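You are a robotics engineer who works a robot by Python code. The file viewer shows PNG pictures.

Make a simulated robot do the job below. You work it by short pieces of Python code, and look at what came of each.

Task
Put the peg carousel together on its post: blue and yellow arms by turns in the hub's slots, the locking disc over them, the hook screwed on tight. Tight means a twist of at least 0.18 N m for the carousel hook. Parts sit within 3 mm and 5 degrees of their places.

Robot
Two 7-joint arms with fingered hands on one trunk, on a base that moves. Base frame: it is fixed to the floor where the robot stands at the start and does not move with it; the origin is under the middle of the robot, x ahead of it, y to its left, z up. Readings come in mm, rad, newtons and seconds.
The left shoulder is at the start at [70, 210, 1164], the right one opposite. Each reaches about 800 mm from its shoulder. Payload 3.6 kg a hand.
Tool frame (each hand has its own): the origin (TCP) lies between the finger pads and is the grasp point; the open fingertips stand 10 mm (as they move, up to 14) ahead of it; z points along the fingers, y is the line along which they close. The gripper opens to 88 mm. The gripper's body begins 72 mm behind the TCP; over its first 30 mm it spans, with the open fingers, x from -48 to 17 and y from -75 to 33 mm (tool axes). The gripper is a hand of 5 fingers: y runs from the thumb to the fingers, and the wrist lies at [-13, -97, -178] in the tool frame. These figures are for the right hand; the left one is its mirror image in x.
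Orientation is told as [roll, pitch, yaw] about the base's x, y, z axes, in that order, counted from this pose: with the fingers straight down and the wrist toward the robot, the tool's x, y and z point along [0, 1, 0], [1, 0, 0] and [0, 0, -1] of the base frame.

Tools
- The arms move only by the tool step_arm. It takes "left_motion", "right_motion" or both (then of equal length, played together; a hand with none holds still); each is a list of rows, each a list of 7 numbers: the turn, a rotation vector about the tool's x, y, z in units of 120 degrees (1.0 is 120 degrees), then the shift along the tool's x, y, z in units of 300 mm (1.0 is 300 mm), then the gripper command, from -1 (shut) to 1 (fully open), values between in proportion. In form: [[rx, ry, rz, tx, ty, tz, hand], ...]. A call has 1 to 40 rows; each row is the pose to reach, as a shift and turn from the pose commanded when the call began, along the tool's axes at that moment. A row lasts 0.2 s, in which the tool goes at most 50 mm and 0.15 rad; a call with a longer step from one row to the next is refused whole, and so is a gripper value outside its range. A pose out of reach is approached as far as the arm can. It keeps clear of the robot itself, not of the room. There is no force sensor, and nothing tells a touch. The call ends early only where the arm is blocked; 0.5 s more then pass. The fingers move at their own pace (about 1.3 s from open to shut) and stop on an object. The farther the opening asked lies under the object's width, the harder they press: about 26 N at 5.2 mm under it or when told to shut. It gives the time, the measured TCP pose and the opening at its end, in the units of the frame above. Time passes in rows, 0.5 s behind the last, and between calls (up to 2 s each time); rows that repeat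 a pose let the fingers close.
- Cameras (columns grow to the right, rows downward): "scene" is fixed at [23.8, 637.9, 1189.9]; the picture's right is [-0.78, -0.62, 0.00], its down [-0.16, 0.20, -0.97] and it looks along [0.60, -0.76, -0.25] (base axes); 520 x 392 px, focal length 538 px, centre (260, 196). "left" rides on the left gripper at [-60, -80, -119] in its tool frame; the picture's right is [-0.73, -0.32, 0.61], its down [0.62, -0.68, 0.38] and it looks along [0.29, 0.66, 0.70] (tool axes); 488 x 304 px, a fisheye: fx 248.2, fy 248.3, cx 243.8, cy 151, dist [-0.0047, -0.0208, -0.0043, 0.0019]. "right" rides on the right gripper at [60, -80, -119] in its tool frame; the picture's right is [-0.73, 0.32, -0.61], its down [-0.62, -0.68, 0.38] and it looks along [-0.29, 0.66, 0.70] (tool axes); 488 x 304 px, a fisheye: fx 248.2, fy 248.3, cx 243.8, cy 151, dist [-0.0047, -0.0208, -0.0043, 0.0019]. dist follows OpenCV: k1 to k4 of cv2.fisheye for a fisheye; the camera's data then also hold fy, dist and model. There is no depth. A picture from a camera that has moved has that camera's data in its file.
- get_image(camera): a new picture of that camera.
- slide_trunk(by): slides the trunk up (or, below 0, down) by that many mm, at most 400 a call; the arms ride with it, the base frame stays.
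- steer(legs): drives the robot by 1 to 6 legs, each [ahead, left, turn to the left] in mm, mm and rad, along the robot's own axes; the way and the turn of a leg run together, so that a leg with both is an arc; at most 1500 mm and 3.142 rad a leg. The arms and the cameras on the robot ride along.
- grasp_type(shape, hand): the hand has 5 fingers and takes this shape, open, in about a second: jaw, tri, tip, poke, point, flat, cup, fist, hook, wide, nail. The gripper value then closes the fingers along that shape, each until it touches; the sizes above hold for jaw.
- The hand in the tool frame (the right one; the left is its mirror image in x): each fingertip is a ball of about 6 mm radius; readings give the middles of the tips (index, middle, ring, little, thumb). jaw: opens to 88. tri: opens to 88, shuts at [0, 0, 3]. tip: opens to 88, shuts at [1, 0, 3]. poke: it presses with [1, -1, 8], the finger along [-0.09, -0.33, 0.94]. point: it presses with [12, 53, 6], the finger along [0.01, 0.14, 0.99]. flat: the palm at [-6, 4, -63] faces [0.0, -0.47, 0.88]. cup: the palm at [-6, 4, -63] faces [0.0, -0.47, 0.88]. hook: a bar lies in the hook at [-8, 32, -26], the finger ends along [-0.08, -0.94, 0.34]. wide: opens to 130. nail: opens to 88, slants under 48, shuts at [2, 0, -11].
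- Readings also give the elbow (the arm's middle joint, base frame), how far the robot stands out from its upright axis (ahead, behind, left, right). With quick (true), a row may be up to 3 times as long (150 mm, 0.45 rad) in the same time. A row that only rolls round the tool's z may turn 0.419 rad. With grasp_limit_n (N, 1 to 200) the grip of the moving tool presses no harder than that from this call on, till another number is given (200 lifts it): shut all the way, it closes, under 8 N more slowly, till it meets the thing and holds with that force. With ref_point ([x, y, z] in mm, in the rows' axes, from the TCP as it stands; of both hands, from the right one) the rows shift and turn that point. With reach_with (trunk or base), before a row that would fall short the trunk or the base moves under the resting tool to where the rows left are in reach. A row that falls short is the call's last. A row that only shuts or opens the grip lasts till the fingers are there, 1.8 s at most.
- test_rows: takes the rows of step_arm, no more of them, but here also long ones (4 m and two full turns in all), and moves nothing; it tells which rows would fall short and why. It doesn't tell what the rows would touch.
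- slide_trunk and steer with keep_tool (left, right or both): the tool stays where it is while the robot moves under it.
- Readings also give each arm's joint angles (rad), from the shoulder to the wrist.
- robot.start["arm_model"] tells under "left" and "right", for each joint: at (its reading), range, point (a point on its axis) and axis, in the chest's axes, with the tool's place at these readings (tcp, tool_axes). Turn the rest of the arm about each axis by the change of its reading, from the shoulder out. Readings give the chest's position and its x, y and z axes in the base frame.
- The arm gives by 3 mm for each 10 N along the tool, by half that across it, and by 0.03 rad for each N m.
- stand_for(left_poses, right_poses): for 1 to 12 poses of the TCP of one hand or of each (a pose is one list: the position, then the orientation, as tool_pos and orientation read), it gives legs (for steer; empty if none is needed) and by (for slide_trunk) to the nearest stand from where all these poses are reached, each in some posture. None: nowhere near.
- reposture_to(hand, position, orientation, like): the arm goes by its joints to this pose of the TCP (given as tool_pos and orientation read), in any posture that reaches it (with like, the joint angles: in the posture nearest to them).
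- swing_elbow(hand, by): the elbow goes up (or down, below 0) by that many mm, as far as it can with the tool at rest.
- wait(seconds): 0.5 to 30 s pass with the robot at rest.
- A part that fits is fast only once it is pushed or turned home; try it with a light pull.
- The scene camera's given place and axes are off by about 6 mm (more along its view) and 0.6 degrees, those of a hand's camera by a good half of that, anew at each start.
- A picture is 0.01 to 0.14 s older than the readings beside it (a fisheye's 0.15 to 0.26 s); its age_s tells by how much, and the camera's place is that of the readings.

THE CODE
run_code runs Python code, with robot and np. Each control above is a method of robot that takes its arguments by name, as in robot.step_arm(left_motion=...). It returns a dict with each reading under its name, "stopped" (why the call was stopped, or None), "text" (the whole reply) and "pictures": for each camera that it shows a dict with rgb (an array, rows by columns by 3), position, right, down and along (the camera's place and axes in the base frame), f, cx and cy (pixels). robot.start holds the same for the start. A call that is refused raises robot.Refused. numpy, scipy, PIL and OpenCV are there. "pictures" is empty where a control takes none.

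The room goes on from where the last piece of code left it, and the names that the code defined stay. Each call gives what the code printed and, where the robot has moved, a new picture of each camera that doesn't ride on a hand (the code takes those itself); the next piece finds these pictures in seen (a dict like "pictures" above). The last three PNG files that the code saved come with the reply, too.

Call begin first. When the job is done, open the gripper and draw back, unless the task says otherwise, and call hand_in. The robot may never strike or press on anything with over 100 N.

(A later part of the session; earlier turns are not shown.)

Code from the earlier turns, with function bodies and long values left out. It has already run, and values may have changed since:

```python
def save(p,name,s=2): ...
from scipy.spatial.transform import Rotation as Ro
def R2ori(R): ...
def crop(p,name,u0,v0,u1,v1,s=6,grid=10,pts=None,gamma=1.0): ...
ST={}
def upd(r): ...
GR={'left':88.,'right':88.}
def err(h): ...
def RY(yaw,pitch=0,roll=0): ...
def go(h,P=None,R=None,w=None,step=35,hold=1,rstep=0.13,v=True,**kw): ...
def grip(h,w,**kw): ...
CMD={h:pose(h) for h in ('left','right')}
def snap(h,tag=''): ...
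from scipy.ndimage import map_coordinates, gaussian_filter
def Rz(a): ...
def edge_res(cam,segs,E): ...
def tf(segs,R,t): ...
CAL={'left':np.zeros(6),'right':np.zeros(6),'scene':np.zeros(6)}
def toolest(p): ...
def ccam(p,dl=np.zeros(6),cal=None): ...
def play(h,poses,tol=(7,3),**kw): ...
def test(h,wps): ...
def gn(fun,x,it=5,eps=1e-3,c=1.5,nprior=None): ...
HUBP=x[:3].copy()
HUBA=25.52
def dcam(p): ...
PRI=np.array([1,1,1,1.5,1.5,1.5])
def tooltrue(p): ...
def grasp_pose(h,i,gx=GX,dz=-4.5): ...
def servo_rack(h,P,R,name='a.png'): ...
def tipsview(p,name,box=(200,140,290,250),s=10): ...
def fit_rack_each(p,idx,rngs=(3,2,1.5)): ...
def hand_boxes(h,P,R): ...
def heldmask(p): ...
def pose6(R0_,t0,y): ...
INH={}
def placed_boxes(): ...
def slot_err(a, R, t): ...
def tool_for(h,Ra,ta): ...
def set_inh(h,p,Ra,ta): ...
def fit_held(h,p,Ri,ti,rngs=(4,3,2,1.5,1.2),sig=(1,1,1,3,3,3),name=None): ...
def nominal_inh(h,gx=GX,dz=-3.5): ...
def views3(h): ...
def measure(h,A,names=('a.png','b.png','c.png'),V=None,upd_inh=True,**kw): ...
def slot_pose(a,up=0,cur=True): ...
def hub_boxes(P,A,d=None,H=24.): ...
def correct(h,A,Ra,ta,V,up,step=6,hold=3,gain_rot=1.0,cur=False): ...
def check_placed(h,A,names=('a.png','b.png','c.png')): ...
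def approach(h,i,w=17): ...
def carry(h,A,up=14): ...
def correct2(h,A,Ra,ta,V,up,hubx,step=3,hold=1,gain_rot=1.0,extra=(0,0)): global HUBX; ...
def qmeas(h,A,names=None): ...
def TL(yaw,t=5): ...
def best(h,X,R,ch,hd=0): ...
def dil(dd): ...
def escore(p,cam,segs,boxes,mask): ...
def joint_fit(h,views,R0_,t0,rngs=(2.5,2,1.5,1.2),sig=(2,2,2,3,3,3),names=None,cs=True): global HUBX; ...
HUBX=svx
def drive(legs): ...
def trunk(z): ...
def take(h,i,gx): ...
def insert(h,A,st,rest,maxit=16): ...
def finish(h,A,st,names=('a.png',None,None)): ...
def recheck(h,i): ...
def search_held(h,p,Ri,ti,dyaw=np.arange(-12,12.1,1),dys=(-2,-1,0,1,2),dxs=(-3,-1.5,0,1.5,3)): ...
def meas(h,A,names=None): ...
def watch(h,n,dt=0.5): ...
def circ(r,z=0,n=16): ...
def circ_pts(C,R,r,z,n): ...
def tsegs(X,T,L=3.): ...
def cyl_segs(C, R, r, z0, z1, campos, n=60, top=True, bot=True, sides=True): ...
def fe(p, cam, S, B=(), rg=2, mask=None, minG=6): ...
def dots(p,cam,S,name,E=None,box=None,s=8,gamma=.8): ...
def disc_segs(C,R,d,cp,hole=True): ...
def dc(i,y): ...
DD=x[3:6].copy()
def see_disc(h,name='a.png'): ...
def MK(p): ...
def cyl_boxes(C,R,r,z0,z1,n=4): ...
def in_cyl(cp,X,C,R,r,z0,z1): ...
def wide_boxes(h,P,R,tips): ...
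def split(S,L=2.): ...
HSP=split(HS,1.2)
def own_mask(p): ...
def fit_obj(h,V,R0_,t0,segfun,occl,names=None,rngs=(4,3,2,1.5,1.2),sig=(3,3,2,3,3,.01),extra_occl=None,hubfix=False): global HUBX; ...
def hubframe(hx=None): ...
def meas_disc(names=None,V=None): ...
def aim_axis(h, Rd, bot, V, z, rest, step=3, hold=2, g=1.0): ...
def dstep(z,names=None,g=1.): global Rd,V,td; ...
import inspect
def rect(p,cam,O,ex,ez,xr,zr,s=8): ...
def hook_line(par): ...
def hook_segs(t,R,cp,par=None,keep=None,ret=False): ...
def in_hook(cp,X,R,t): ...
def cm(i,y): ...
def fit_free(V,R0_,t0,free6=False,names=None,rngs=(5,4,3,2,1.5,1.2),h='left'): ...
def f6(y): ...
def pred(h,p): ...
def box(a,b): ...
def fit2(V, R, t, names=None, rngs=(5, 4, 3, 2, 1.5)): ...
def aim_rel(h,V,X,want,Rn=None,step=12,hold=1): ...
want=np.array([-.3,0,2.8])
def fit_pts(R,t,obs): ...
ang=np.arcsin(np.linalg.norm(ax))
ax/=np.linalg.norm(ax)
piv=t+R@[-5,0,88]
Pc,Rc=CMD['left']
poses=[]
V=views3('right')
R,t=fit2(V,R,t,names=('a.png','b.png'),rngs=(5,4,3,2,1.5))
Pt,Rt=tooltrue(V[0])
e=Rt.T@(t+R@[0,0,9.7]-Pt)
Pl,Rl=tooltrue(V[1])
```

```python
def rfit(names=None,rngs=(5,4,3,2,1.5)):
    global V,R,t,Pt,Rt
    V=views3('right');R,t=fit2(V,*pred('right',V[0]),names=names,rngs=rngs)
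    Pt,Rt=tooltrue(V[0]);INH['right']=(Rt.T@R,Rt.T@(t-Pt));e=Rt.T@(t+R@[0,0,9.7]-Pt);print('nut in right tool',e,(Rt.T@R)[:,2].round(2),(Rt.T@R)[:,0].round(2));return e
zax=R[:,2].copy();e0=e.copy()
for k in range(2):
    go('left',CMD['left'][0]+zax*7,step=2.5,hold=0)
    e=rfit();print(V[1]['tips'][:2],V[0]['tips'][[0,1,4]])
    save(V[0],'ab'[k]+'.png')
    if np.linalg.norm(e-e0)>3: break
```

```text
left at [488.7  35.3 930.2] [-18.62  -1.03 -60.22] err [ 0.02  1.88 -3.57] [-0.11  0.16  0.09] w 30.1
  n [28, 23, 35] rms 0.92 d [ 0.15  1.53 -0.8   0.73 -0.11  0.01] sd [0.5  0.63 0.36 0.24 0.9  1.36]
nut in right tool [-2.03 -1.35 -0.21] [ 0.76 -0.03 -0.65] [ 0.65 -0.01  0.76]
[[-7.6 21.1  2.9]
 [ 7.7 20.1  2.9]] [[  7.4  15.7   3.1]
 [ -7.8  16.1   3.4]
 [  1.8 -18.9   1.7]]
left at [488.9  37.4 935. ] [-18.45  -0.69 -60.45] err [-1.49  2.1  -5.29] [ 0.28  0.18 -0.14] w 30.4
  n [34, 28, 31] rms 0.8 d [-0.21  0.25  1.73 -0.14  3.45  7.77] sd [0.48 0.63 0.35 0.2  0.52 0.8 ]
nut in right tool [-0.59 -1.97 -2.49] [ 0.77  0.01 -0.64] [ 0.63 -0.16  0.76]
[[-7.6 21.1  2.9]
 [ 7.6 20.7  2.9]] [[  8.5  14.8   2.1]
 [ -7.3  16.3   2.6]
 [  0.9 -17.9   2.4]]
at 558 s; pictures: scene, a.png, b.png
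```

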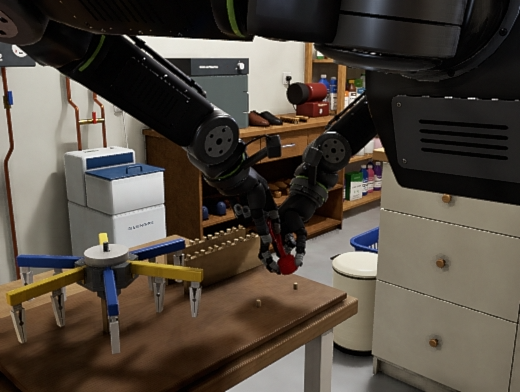

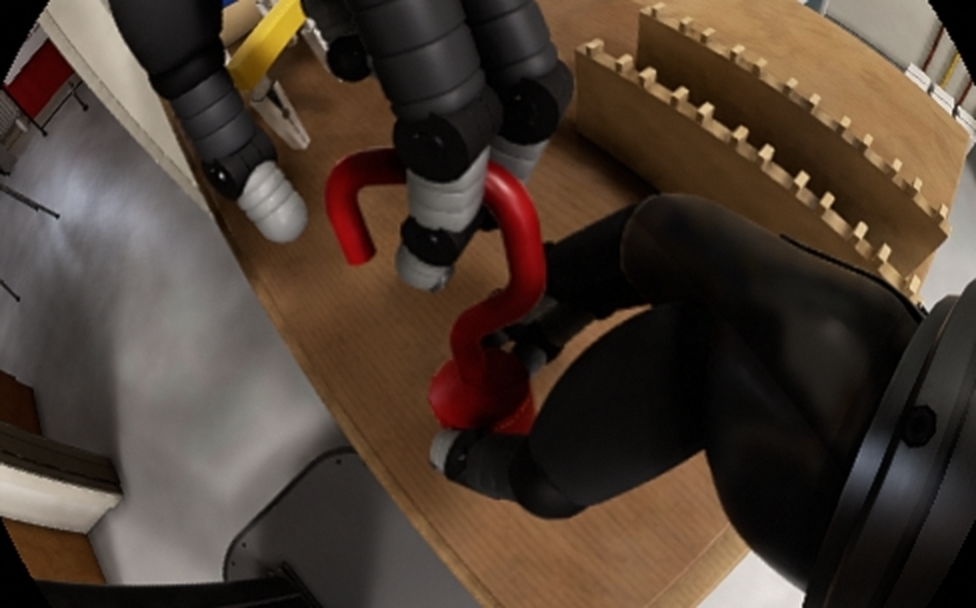

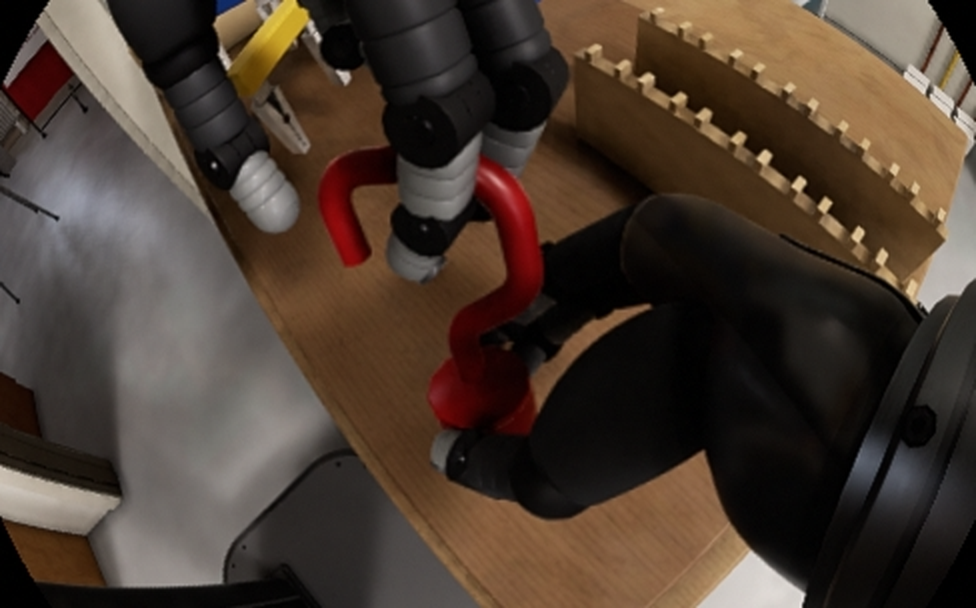

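```python
go('left',CMD['left'][0]-zax*12,step=3,hold=1)
e=rfit()
go('left',CMD['left'][0]+R[:,0]*5,step=2.5,hold=1)
e=rfit(names=('a.png','b.png'));print(V[1]['tips'][:2],V[0]['tips'][[0,1,4]])
Pl,Rl=tooltrue(V[1]);print('left tips in hook',(V[1]['tips'][[0,1,4]]@Rl.T+Pl-t)@R);print('right tips in hook',(V[0]['tips'][[0,1,4]]@Rt.T+Pt-t)@R)
print('point tip in right tool',Rt.T@(Pl+Rl@[-12,53,6]-Pt))
save(V[0],'c.png')
```

```text
left at [489.1  33.7 928.5] [-18.45  -1.32 -60.22] err [ 1.64  1.61 -0.61] [-0.27 -0.13  0.09] w 30.5
  n [36, 33, 29] rms 0.88 d [ 0.06 -0.15 -3.67  0.26 -0.91 -0.89] sd [0.48 0.63 0.35 0.19 0.78 1.22]
nut in right tool [-3.43 -1.19 -0.97] [ 0.77 -0.   -0.64] [ 0.63 -0.14  0.76]
left at [484.7  37.1 929.4] [-18.45  -1.43 -60.22] err [0.32 1.1  0.72] [-0.37 -0.19  0.09] w 30.5
  n [30, 22, 33] rms 0.96 d [ 0.1   1.71 -1.7   5.1   0.82  5.78] sd [0.51 0.64 0.37 0.22 0.77 1.29]
nut in right tool [-4.09 -0.5   1.16] [ 0.74 -0.05 -0.67] [ 0.64 -0.26  0.72]
[[-7.6 21.1  2.9]
 [ 6.6 20.6  2.6]] [[  6.4  15.5   4.6]
 [ -6.8  17.2   3. ]
 [ -0.7 -18.3   2.3]]
left tips in hook [[  8.8    2.47  72.56]
 [  5.93 -11.44  72.96]
 [ 48.26 -14.55  76.13]]
right tips in hook [[  5.13 -18.16  14.36]
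 [ -4.94 -16.82   5.61]
 [  7.56  16.3   12.29]]
point tip in right tool [ 22.16 -11.59 -55.01]
at 561 s; pictures: scene, a.png, b.png, c.png
```

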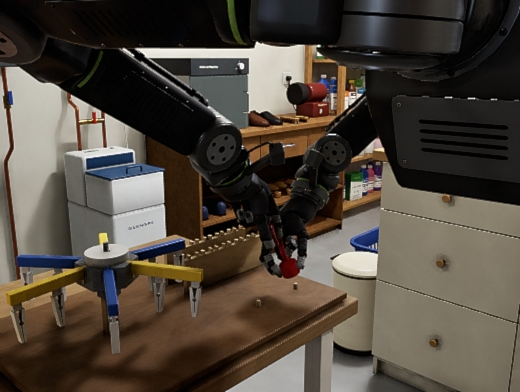

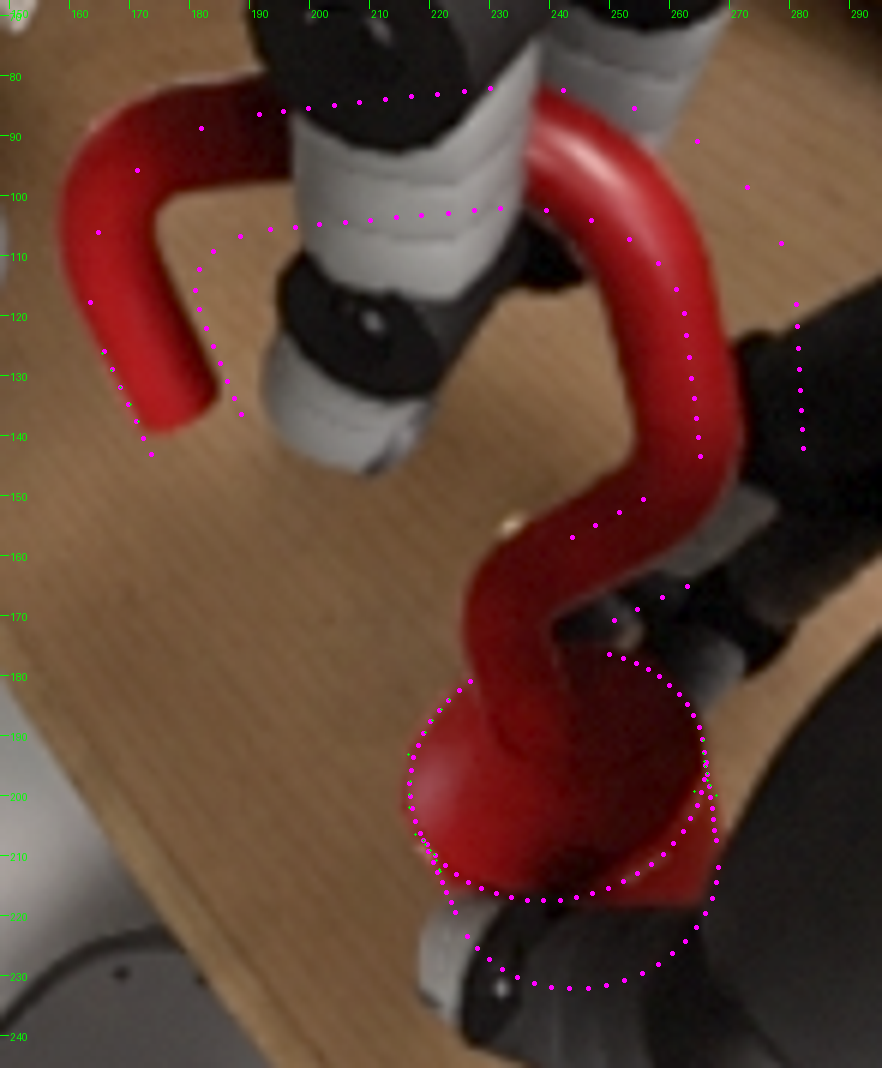

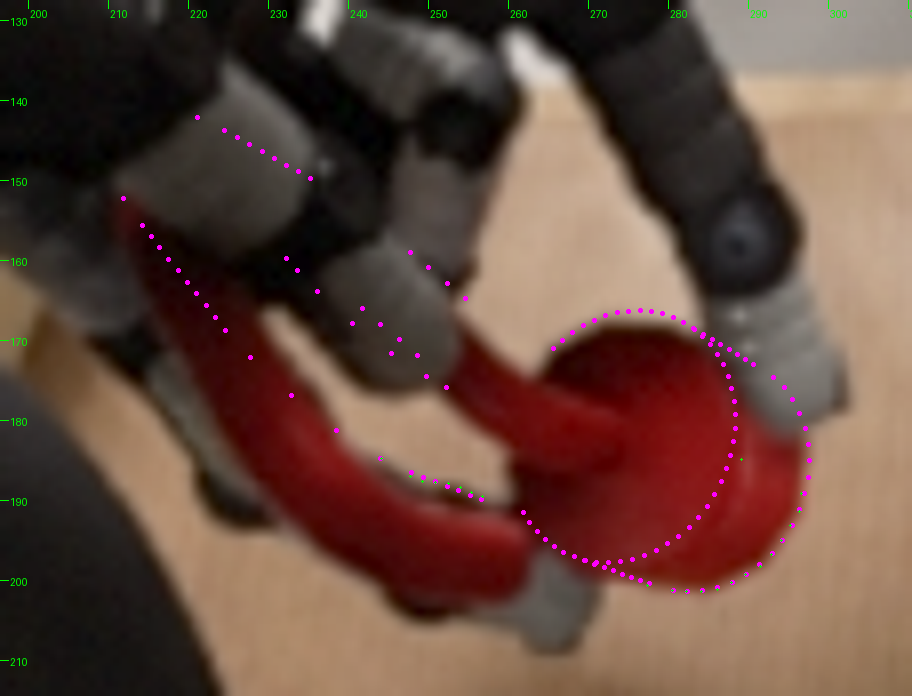

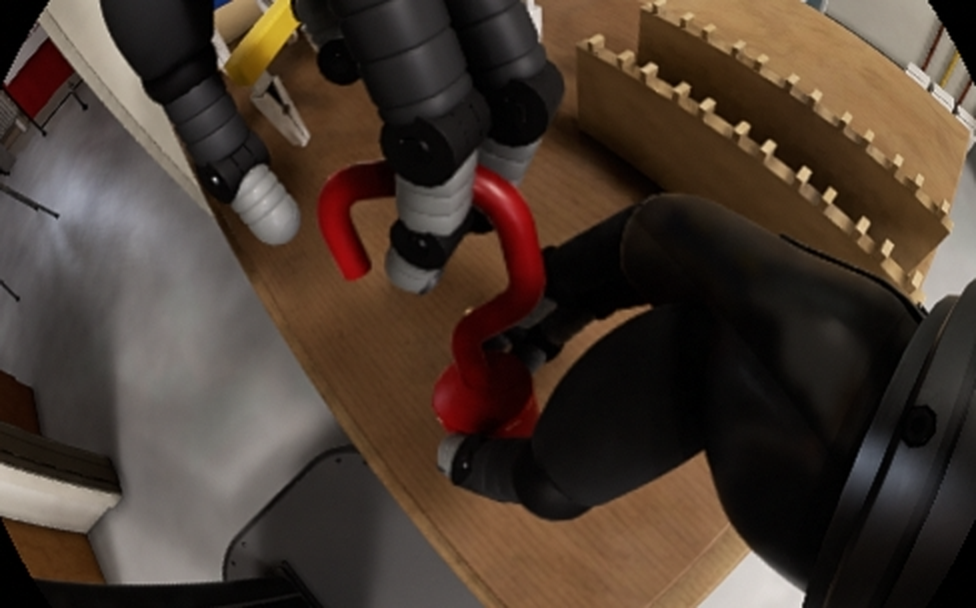

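```python
r=upd(robot.grasp_type(shape='point',hand='left'));GR['left']=88
print(r['text'])
V=views3('right');save(V[0],'a.png');save(V[1],'b.png')
```

```text
clock: 562.4
left_tool_pos: [485.3, 37.0, 928.9]
left_orientation: [-0.321, -0.023, -1.054]
left_gripper_width: 0.0
left_shape: point
left_fingertips: [[-11.6, 55.5, -1.2], [7.0, -7.1, -46.6], [21.0, -8.8, -47.2], [31.7, -9.0, -53.2], [-15.7, 27.4, -23.0]]
left_joint angles: [1.66, 0.452, -2.154, 2.044, 1.019, -0.347, 0.969]
left_elbow: [475.8, 410.5, 1242.5]
right_tool_pos: [483.2, -2.4, 873.2]
right_orientation: [0.735, 0.374, 0.486]
right_gripper_width: 20.0
right_shape: tri
right_fingertips: [[6.7, 15.4, 2.9], [-6.6, 16.2, 4.5], [-20.6, -3.9, -55.3], [-31.0, -5.1, -59.1], [0.0, -18.0, 2.0]]
right_joint angles: [1.484, 0.902, -2.19, 1.99, 1.693, -0.347, 0.689]
right_elbow: [391.4, -346.3, 1197.3]
trunk travel left (down, up): [-767.0, 173.0]
robot x, y, heading: [118.9, 87.2, -0.002]
stands out: [440.0, 267.0, 393.0, 513.0]
chest position: [121.1, 87.4, 1231.3]
chest axes: [[1.0, -0.002, -0.0028], [0.002, 1.0, 0.0006], [0.0028, -0.0006, 1.0]]
at 562 s; pictures: scene, a.png, b.png
```

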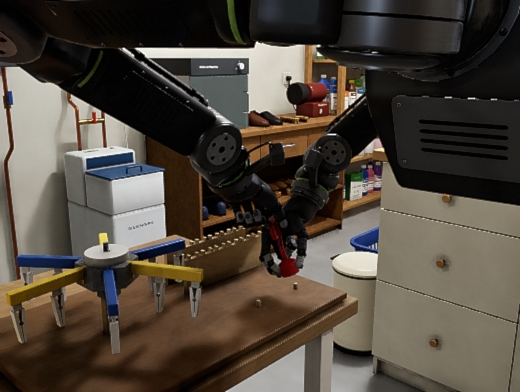

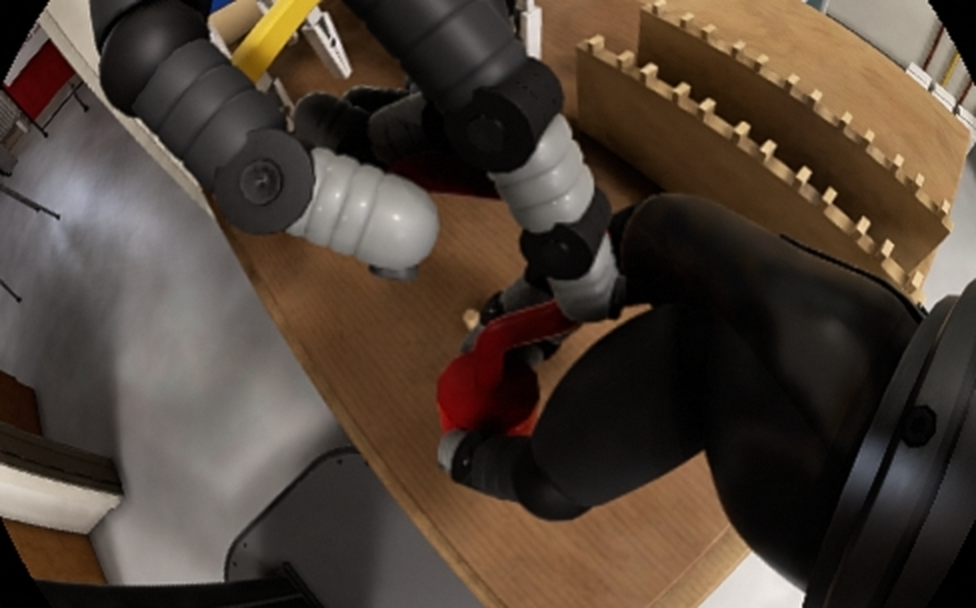

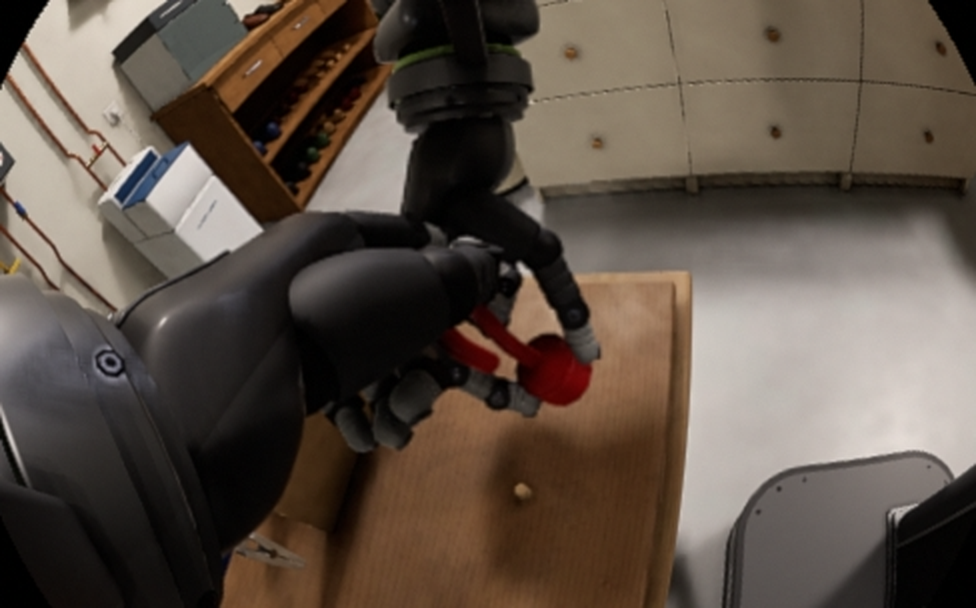

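```python
def lmove(d,step=3):
    go('left',CMD['left'][0]+d,step=step,hold=1);return np.linalg.norm(err('left')[0])
Rl=CMD['left'][1]
for k in range(3):
    e=lmove(-Rl[:,2]*8-Rl[:,0]*1)
    p=snap('right');save(p,'abc'[k]+'.png');print(ST['right_fingertips'][:2],ST['right_gripper_width'])
    if e>4: break
```

```text
left at [485.9  38.7 936.6] [-18.56  -1.32 -60.33] err [0.21 1.79 0.01] [-0.33 -0.03 -0.03] w 80.7
[[8.2, 14.6, 3.0], [-6.6, 16.2, 4.5]] 21.4
left at [488.   40.9 943.5] [-18.45  -1.32 -60.39] err [ 1.01  3.09 -0.99] [-0.27 -0.13 -0.08] w 80.7
[[8.2, 14.6, 3.0], [-6.6, 16.2, 4.5]] 21.3
left at [489.5  38.8 951.6] [-18.45  -1.32 -60.39] err [ 1.21  0.08 -0.8 ] [-0.27 -0.13 -0.08] w 80.7
[[8.2, 14.6, 3.0], [-6.6, 16.2, 4.5]] 21.3
at 566 s; pictures: scene, a.png, b.png, c.png
```

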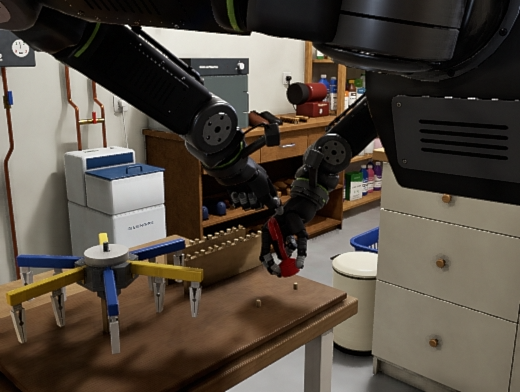

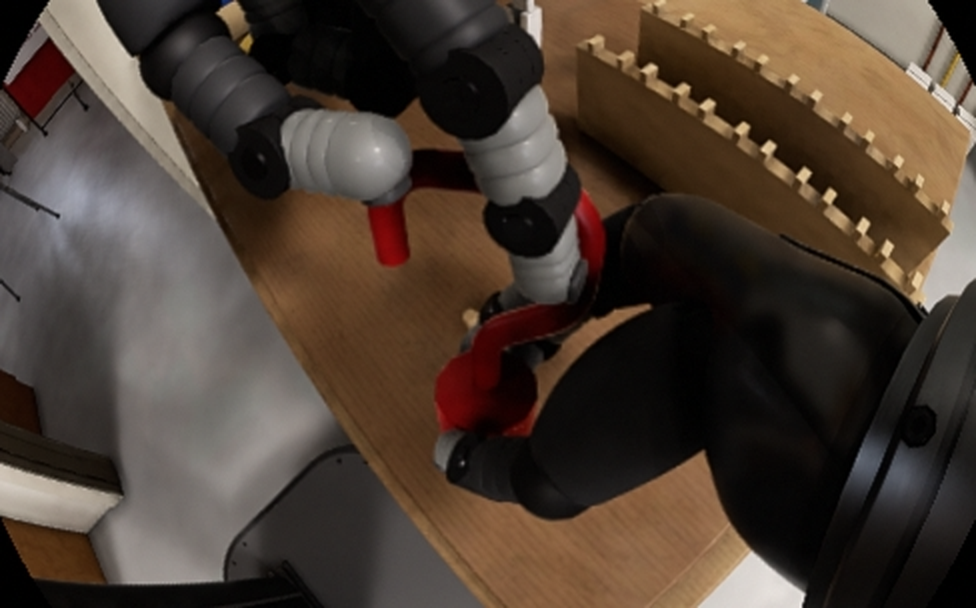

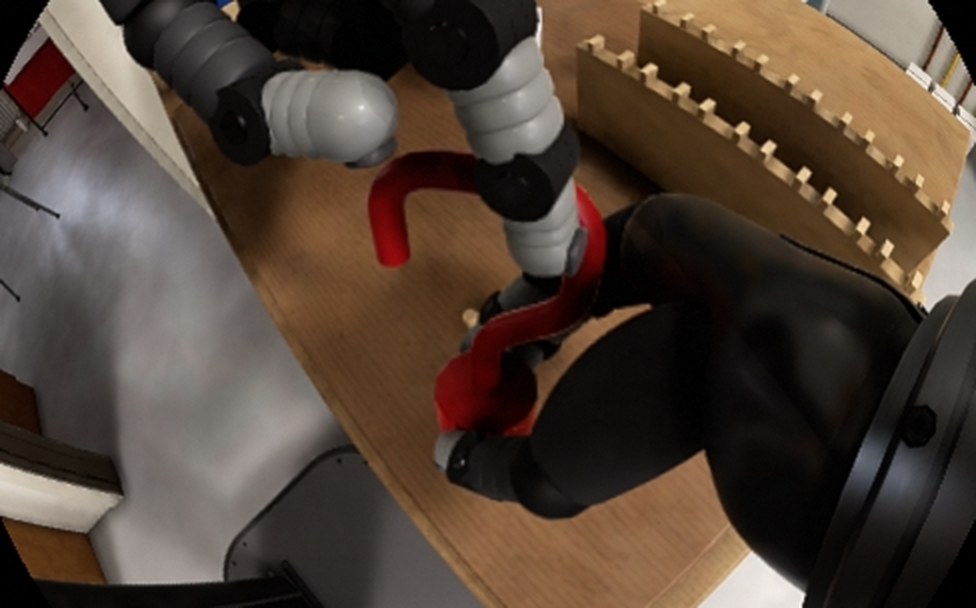

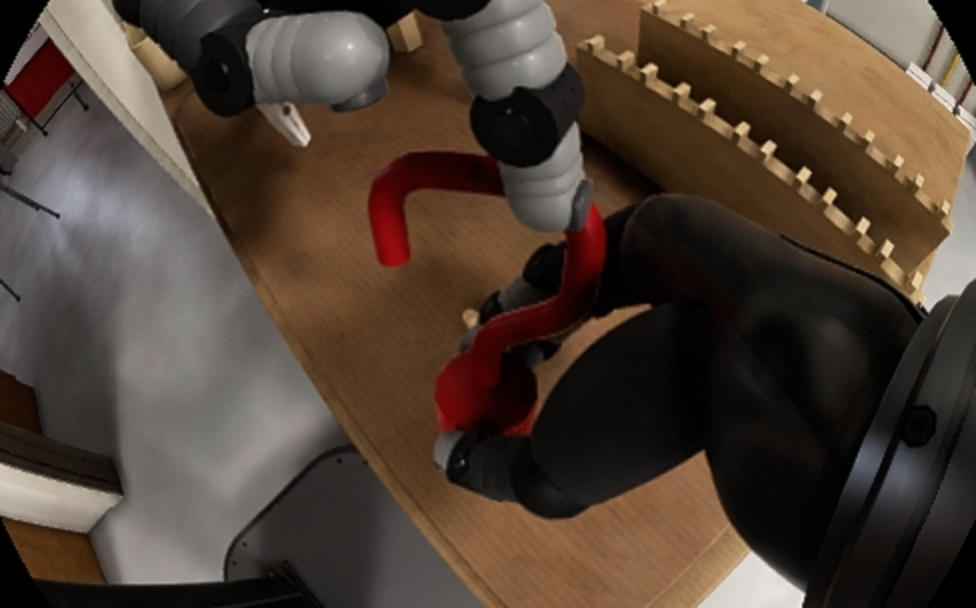

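```python
go('left',CMD['left'][0]-Rl[:,2]*45,step=12)
go('left',(520,130,1020),RY(-70))
upd(robot.grasp_type(shape='tri',hand='left'));GR['left']=88
go('left',(540,90,960),RY(-90),w=40,hold=2,grasp_limit_n=200)
V=views3('right');crop(V[0],'a.png',170,60,320,240,s=6,gamma=.6);save(V[1],'b.png');crop(V[2],'c.png',245,195,325,295,s=9,gamma=.6)
```

```text
left at [499.7  48.2 995.5] [-18.45  -1.32 -60.39] err [-0.57  1.77  0.42] [-0.27 -0.13 -0.08] w 80.7
left at [ 522.3  132.8 1019.7] [ -0.29  -0.23 -70.02] err [ 2.3  2.8 -0.3] [-0.31  0.19 -0.02] w 80.7
left at [540.9  92.4 958.7] [  0.    -0.23 -90.01] err [ 0.9  2.4 -1.3] [-0.23  0.   -0.01] w 40.2
at 571 s; pictures: scene, a.png, b.png, c.png
```

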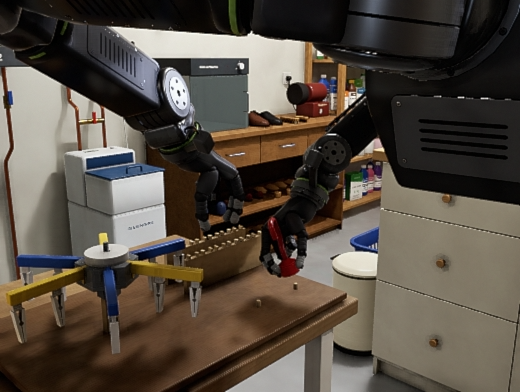

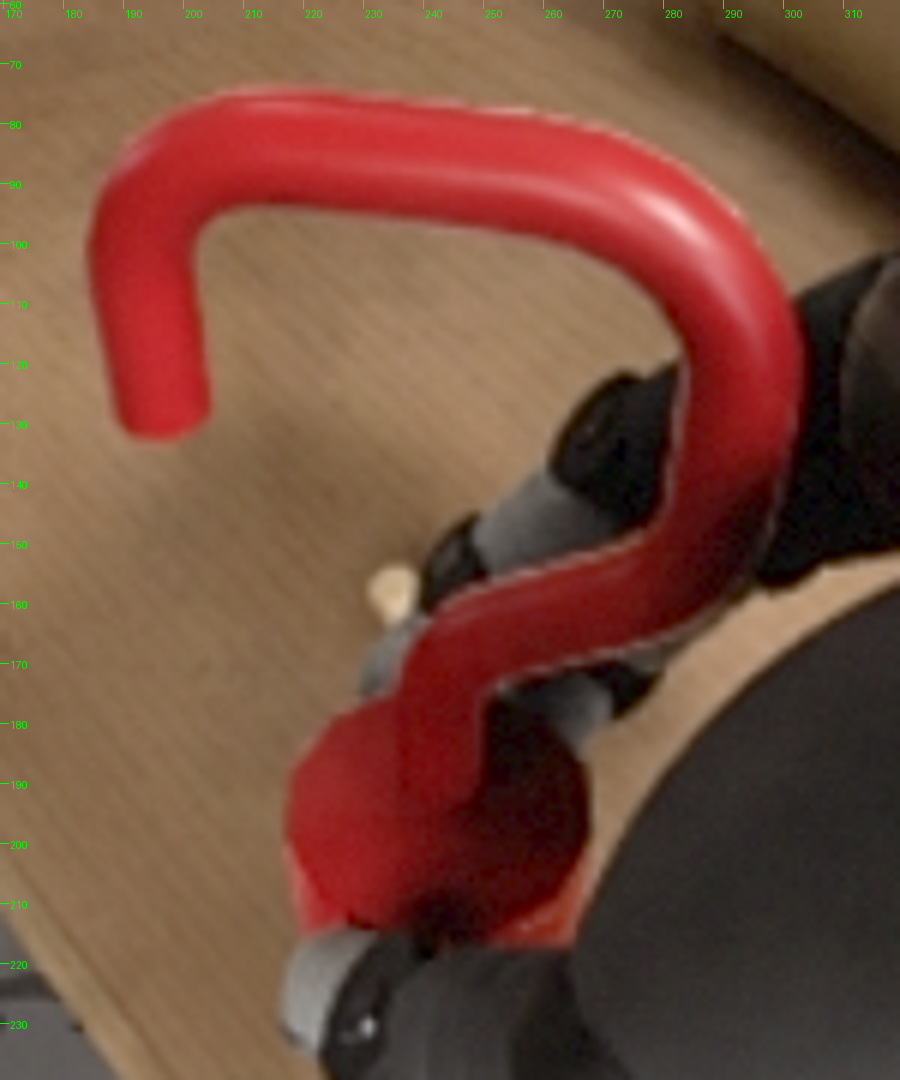

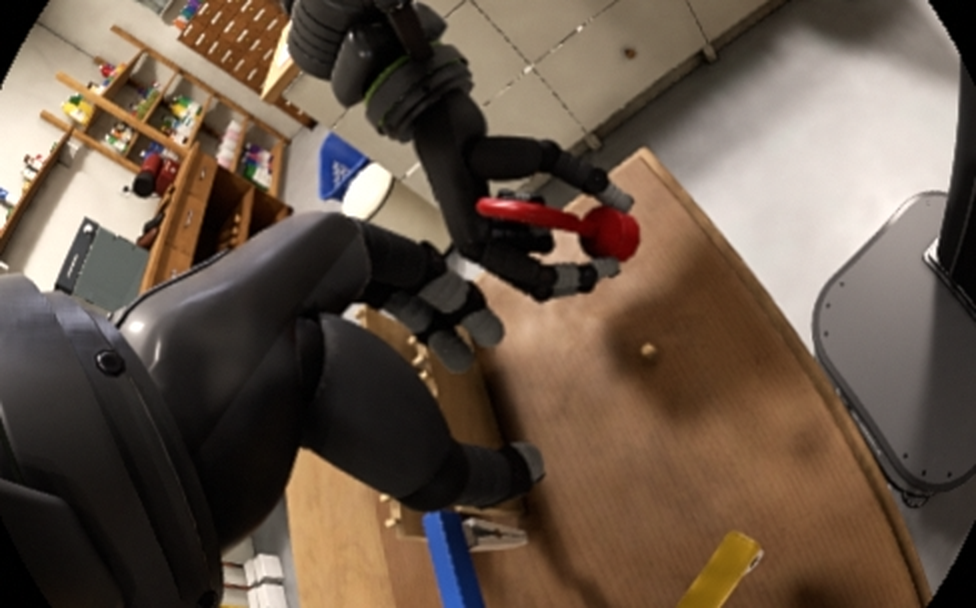

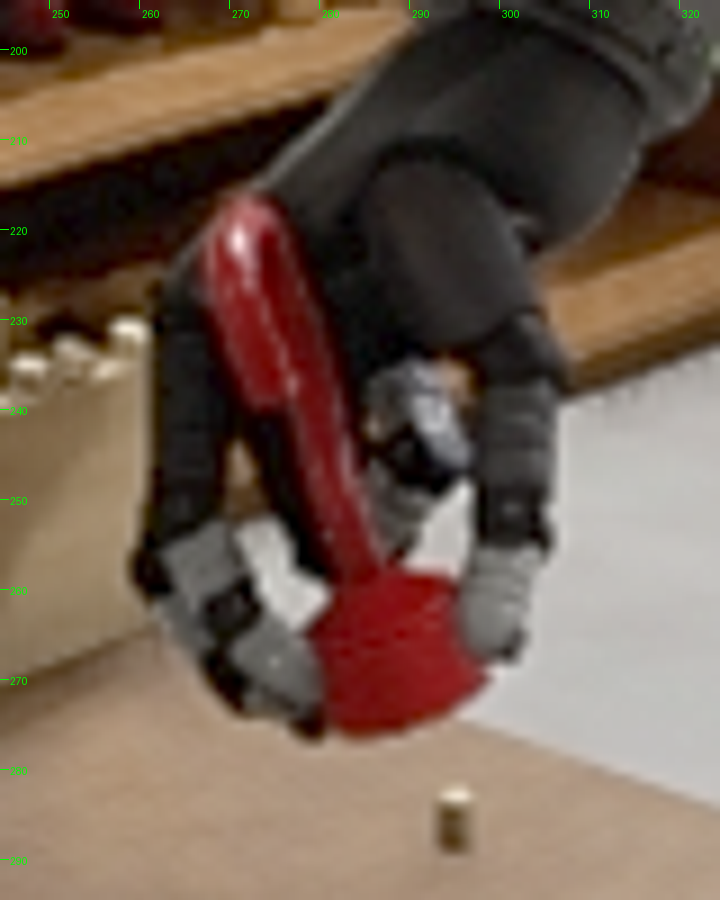

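```python
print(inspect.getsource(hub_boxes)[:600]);print(HSP.shape,np.abs(HSP).max((0,1)),HSP[:,:,2].max())
def caps_of(h,P,Rr,tp):
    sg=1 if h=='right' else -1;C=[]
    for q in tp[:2]:
        a=q+[0,11,-13];b=np.array([q[0]*1.3,max(q[1]+22,40),-32.]);C+=[(q,a,7.5),(a,b,9),(b,np.array([q[0]*1.5,22,-68.]),11)]
    for q in tp[2:4]: C+=[(q,q+[0,0,22],10),(q+[0,0,22],np.array([q[0],22,-68.]),12)]
    q=tp[4];C+=[(q,q+[0,-5,-18],8),(q+[0,-5,-18],np.array([sg*5,-30,-55.]),11),(np.array([sg*5,-30,-55.]),np.array([sg*3,-28,-85.]),17),(np.array([-sg*10,0,-90.]),np.array([-sg*13,-97,-178.]),36)]
    return [(P+Rr@a,P+Rr@b,r) for a,b,r in C]
def cap_occ(cp,X,C,grow=1.):
    o=np.zeros(len(X),bool);d=X-cp;L=np.linalg.norm(d,axis=1);d=d/L[:,None]
    for a,b,r in C:
        Q=a+(b-a)*np.linspace(0,1,8)[:,None]-cp;al=d@Q.T;dist=np.sqrt(np.maximum((Q**2).sum(1)[None]-al**2,0))
        o|=((dist<r+grow)&(al>0)&(al<L[:,None]+r*.3)).any(1)
    return o
def redimg(p):
    if 'red' not in p:
        a=p['rgb'].astype(float);p['red']=gaussian_filter((a[...,0]-a[...,1])/(a.sum(-1)+25),.5)
    return p['red']
def red_edges(p,cam,S,rg,mask):
    E=fe(p,cam,S,(),rg,mask,minG=5);I,T,uv,n,g=E
    if len(I)==0: return E
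    o=1.8 if p['cam']=='scene' else 2.2
    a=map_coordinates(redimg(p),(uv+n*o)[:,::-1].T,order=1);b=map_coordinates(redimg(p),(uv-n*o)[:,::-1].T,order=1)
    k=(np.maximum(a,b)>.22)&(np.abs(a-b)>.12)
    return I[k],T[k],uv[k],n[k],np.maximum(g[k],12)
def fit_hook(V,R,t,hub=False,names=None,rngs=(4,3,2,1.5),sig=(3,3,3,3,3,3),quiet=False):
    global HUBX
    n=len(V);R0_,t0=R,t;x=np.zeros(12+6*n);x[6:12]=HUBX;pri=np.concatenate([PRI*(0.03 if p['cam']=='scene' else 1) for p in V]);caps={}
    for p in V:
        if p['cam']!='scene': p['te']=toolest(p);caps[p['cam']]=caps_of(p['cam'],*p['te'],p['tips'])
    allc=sum(caps.values(),[]);Bh=hub_boxes(HUBP,HUBA)+placed_boxes();Rh0=Rz(HUBA)
    def cm(i,y):
        p=V[i];d=y[12+6*i:18+6*i];return ccam(p,d) if p['cam']!='scene' else ccam(p,cal=CAL['scene']+d)
    for rg in rngs:
        R,t=pose6(R0_,t0,x[:6]);Hp=pose6(Rh0,HUBP,x[6:12]);Es=[]
        for i,p in enumerate(V):
            cam=cm(i,x);cp=cam['position'];S=hook_segs(t,R,cp);S=S[~cap_occ(cp,S.mean(1),allc)];r_=min(rg,2.5) if p['cam']=='scene' else rg
            e=[(S-t)@R,red_edges(p,cam,S,r_,None)]
            if hub:
                dc=Hp[1]+Hp[0]@DOFF;Sh=tf(HSP,*Hp);Sh=Sh[~in_cyl(cp,Sh.mean(1),dc,Hp[0],DD[0]+1,-DD[1]-1,1)&(((Sh.mean(1)-Hp[1])@Hp[0])[:,2]<1)]
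                Sh=np.concatenate([Sh,disc_segs(dc,Hp[0],DD,cp,hole=False)]);M=Sh.mean(1);Sh=Sh[~cap_occ(cp,M,allc,3)&~in_hook(cp,M,R,t)]
                e+=[(Sh-Hp[1])@Hp[0],fe(p,cam,Sh,Bh,min(rg,2.5),own_mask(p) if p['cam']!='scene' else None)]
            Es.append(e)
        def fun(y):
            A=pose6(R0_,t0,y[:6]);B=pose6(Rh0,HUBP,y[6:12]);o=[]
            for i,e in enumerate(Es):
                cam=cm(i,y);o.append(edge_res(cam,tf(e[0],*A),e[1])/.4)
                if hub: o.append(edge_res(cam,tf(e[2],*B),e[3])/.4)
            return np.concatenate(o+[y[:6]/sig,(y[6:12]-HUBX)/np.array([.5,.5,.3,.7,.7,1.5]),y[12:]/pri])
        x,r,sd=gn(fun,x,it=2,nprior=len(x))
    R,t=pose6(R0_,t0,x[:6])
    if hub: HUBX=x[6:12].copy()
    for i,p in enumerate(V):
        if p['cam']!='scene': p['dl']=x[12+6*i:18+6*i]
    if not quiet: print('  n',[[len(q[0]) for q in e[1::2]] for e in Es],'rms',r.std().round(2),'d',x[:6],'sd',sd[:6],*(['hub',HUBX] if hub else []))
    for i,nm in enumerate(names or []):
        if nm:
            e=Es[i];S=tf(e[0],R,t);E=e[1]
            if hub: S=np.concatenate([S,tf(e[2],*pose6(Rh0,HUBP,HUBX))[e[3][0]]]);E=[np.concatenate([a,b]) for a,b in zip(e[1],e[3])]
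            dots(V[i],cm(i,x),S,nm,E,gamma=.7)
    return R,t
DOFF=np.array([0,0,12.0])
cs=[dcam(V[0]),dcam(V[1]),ccam(V[2])]
R,t=fit_pts(R,t,[(cs[0],(0,23),242,190),(cs[0],(21,64),196.5,127),(cs[0],(-21,60),289,143),(cs[0],(0,89),238,86),(cs[1],(0,10),306,117),(cs[2],(0,10),287.5,267),(cs[2],(21,64),273,238)])
R,t=fit_hook(V,R,t,names=('a.png','b.png','c.png'))
Pt,Rt=tooltrue(V[0]);INH['right']=(Rt.T@R,Rt.T@(t-Pt));print(Rt.T@(t+R@[0,0,9.7]-Pt),INH['right'][0].round(3));print('right tips in hook',(V[0]['tips'][[0,1,4]]@Rt.T+Pt-t)@R)
```

```text
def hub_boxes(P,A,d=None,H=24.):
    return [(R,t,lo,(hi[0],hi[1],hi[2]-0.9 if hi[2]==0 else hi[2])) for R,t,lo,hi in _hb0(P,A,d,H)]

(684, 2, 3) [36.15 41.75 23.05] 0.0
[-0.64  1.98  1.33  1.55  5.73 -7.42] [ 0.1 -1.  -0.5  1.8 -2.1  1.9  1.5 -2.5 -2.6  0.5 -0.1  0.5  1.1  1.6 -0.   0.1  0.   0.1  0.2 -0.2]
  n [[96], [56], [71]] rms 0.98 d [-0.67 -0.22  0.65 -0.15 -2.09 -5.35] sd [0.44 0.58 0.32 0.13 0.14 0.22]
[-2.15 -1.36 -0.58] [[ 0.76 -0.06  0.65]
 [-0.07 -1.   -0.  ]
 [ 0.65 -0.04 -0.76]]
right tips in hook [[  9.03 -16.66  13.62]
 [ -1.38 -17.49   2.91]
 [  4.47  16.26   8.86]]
at 571 s; pictures: a.png, b.png, c.png
```

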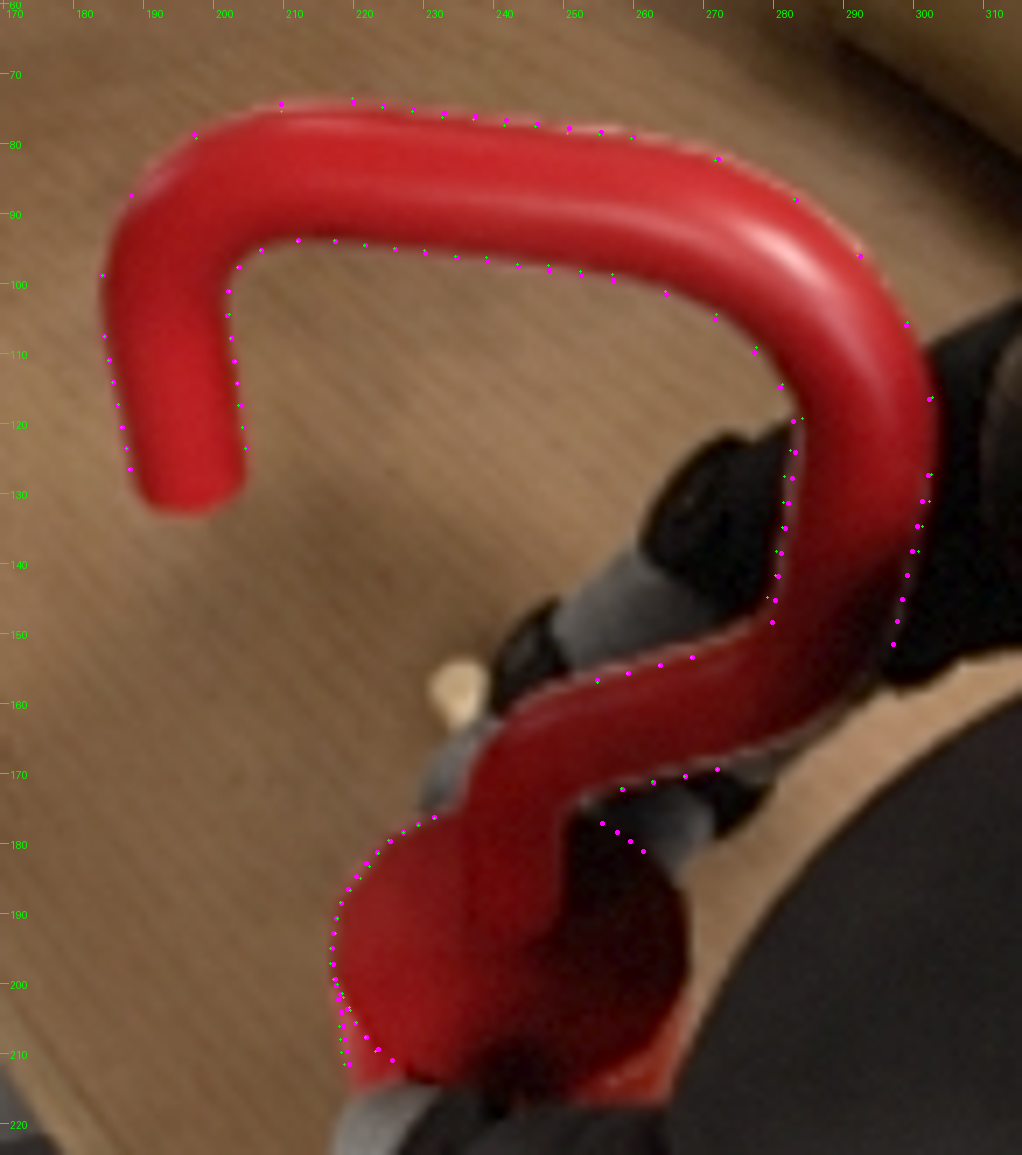

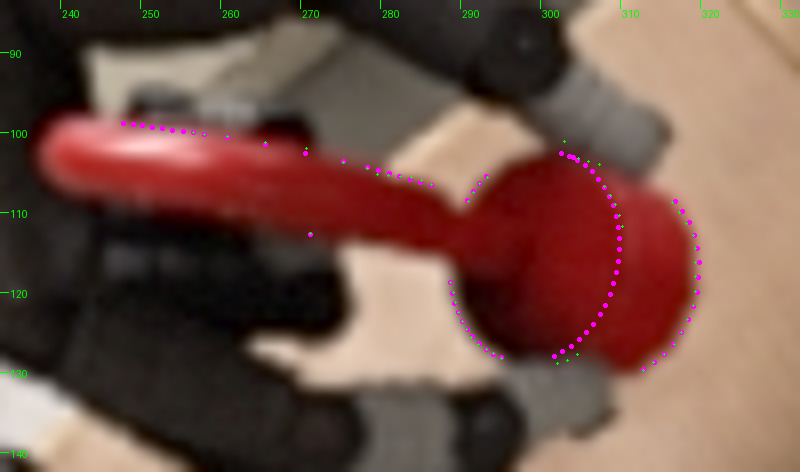

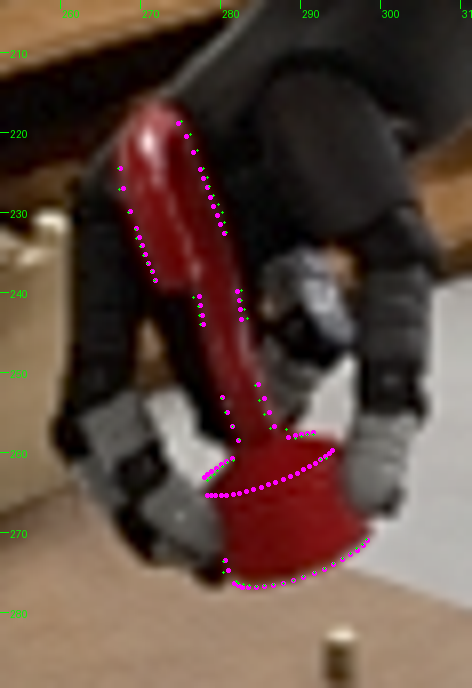

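```python
go('left',(540,110,1030),RY(-80))
go('left',HUBP+[-10,150,110],RY(-25))
go('left',HUBP+[15,145,55],RY(-20),hold=1)
def hpose(az,z,h='right',c=None):
    c=HUBP if c is None else c
    Rr=Rz(az)@INH[h][0].T;return c+[0,0,z]-Rr@INH[h][1],Rr
print(np.degrees(R2ori(hpose(150,30)[1])))
print([(a,best('right',*hpose(a,22),np.array(ST['chest position']))) for a in range(40,180,10)])
print(test('right',[(CMD['right'][0]+[10,0,90],CMD['right'][1]),hpose(135,70,c=HUBP+[-70,-130,0]),hpose(150,60),hpose(150,22),hpose(120,22),hpose(90,22),hpose(70,22),hpose(60,22),hpose(50,22)]))
```

```text
left at [ 540.2  110.8 1028.1] [  0.06  -0.29 -80.27] err [ 0.2  0.8 -1.9] [-0.27 -0.11 -0.27] w 40.6
left at [ 613.2  379.9 1029.2] [ -0.23  -0.4  -24.92] err [ 1.56  0.95 -1.31] [-0.38 -0.27  0.08] w 40.6
left at [635.7 373.  974. ] [ -0.34  -0.29 -20.28] err [-0.94 -0.95 -1.51] [-0.42 -0.15 -0.28] w 40.6
[40.27  0.1  55.86]
Traceback (most recent call last):
  File "code121", line 9, in <module>
    print([(a,best('right',*hpose(a,22),np.array(ST['chest position']))) for a in range(40,180,10)])
              ~~~~^^^^^^^^^^^^^^^^^^^^^^^^^^^^^^^^^^^^^^^^^^^^^^^^^^^^^
  File "code50", line 8, in best
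    Rb=Rz(hd);Q,m,EL=aik(h,Rb.T@(np.array(X)-ch),Rb.T@R,n=120);k=Q[:,5]<0
                     ~~~^^^^^^^^^^^^^^^^^^^^^^^^^^^^^^^^^^^^^^
  File "code4", line 29, in aik
    for a in dec3(Rs,*ax[:3]):
             ~~~~^^^^^^^^^^^^
  File "code4", line 11, in dec3
    v=Rs@a3; off=ang(a2,a1,a3); c=np.arccos(np.clip(v@a1,-1,1)); out=[]
                 ~~~^^^^^^^^^^
TypeError: 'numpy.float64' object is not callable
at 576 s; pictures: scene
```

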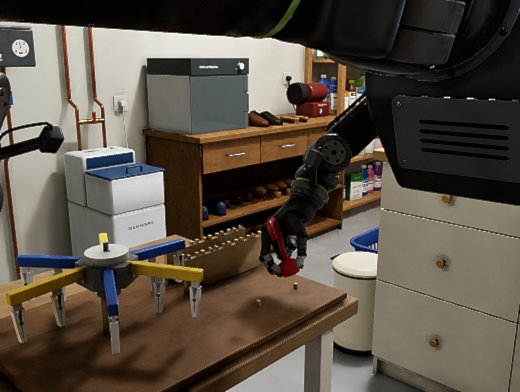

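```python
import linecache, re, ast
src=''.join(linecache.getlines('code4'))
for nd in ast.parse(src).body:
    if isinstance(nd,ast.FunctionDef) and nd.name=='ang': print(ast.get_source_segment(src,nd));exec(ast.get_source_segment(src,nd))
defs={}
for k in range(1,125):
    s_=''.join(linecache.getlines('code%d'%k))
    for m_ in re.finditer(r'^def (\w+)',s_,re.M): defs.setdefault(m_.group(1),[]).append(k)
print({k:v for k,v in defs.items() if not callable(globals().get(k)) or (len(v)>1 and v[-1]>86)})
CH=np.array(ST['chest position'])
print([(a,best('right',*hpose(a,22),CH)) for a in range(40,180,10)])
print(test('right',[(CMD['right'][0]+[10,0,90],CMD['right'][1]),hpose(135,70,c=HUBP+[-70,-130,0]),hpose(150,60),hpose(150,22),hpose(120,22),hpose(90,22),hpose(70,22),hpose(60,22),hpose(50,22)]))
```

```text
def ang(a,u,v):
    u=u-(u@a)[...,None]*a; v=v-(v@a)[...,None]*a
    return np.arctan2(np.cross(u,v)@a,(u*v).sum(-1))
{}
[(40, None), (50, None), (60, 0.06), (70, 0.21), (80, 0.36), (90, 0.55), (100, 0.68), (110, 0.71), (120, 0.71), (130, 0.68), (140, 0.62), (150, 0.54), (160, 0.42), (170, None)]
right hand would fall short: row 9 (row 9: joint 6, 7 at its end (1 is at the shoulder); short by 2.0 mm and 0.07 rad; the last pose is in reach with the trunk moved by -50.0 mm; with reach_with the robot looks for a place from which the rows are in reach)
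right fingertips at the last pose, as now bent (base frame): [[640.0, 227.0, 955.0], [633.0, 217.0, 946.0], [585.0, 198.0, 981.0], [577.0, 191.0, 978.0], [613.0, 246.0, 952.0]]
at 576 s; pictures: scene
```

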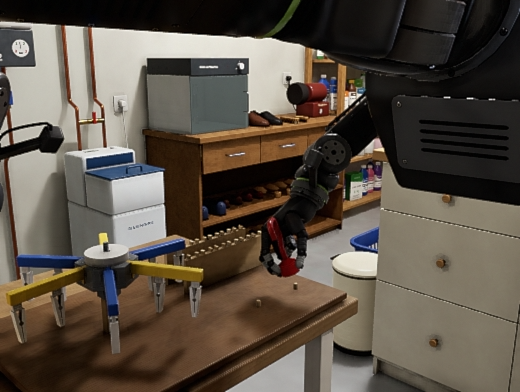

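```python
go('right',CMD['right'][0]+[10,0,95],step=20)
go('right',*hpose(135,70,c=HUBP+[-70,-130,0]),step=25,rstep=.08)
go('right',*hpose(158,65),step=25,rstep=.08)
go('right',*hpose(158,44),step=8,hold=2)
def hk(names=None,h='right',pre=None,**k):
    global V,R,t,Pt,Rt
    V=views3(h);R,t=fit_hook(V,*(pred(h,V[0]) if pre is None else pre),hub=True,names=names,**k)
    Pt,Rt=tooltrue(V[0]);INH[h]=(Rt.T@R,Rt.T@(t-Pt));Rh,th=hubframe();d=Rh.T@(t-th);a=Rh.T@R
    print('nut bottom on hub',d,'tilt',np.degrees(a[:2,2]),'az',round(np.degrees(np.arctan2(R[1,0],R[0,0])),1),'| inh',Rt.T@(t+R@[0,0,9.7]-Pt),INH[h][0][:,2].round(3),'| err',*err(h));return d
d=hk(('a.png','b.png','c.png'))
```

```text
right at [494.1  -0.2 966.3] [42.06 21.43 27.62] err [ 0.92  4.99 -1.73] [ 0.02  0.13 -0.02] w 21.9
right at [ 552.3  105.1 1000.3] [40.05  0.23 40.85] err [ 0.95  3.74 -0.85] [-0.25 -0.04 -0.01] w 20.8
right at [619.8 232.2 996.2] [40.16  0.23 63.71] err [-0.63  1.14  0.05] [-0.16 -0.04 -0.15] w 22.0
right at [619.7 232.  975.6] [40.28  0.23 63.71] err [-0.73  0.94  0.45] [-0.11  0.07 -0.15] w 22.0
  n [[54, 198], [46, 216], [70, 235]] rms 1.1 d [ 1.05  0.31 -0.08  0.    0.08  0.22] sd [0.3  0.24 0.15 0.15 0.13 0.33] hub [ 0.18 -0.52 -0.01 -0.08 -0.8   1.5 ]
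nut bottom on hub [ 0.82  2.68 44.18] tilt [ 0.93 -0.03] az 158.1 | inh [-3.79 -0.44 -0.72] [ 0.65 -0.   -0.76] | err [-0.73  0.94  0.45] [-0.11  0.07 -0.15]
at 584 s; pictures: scene, a.png, b.png, c.png
```

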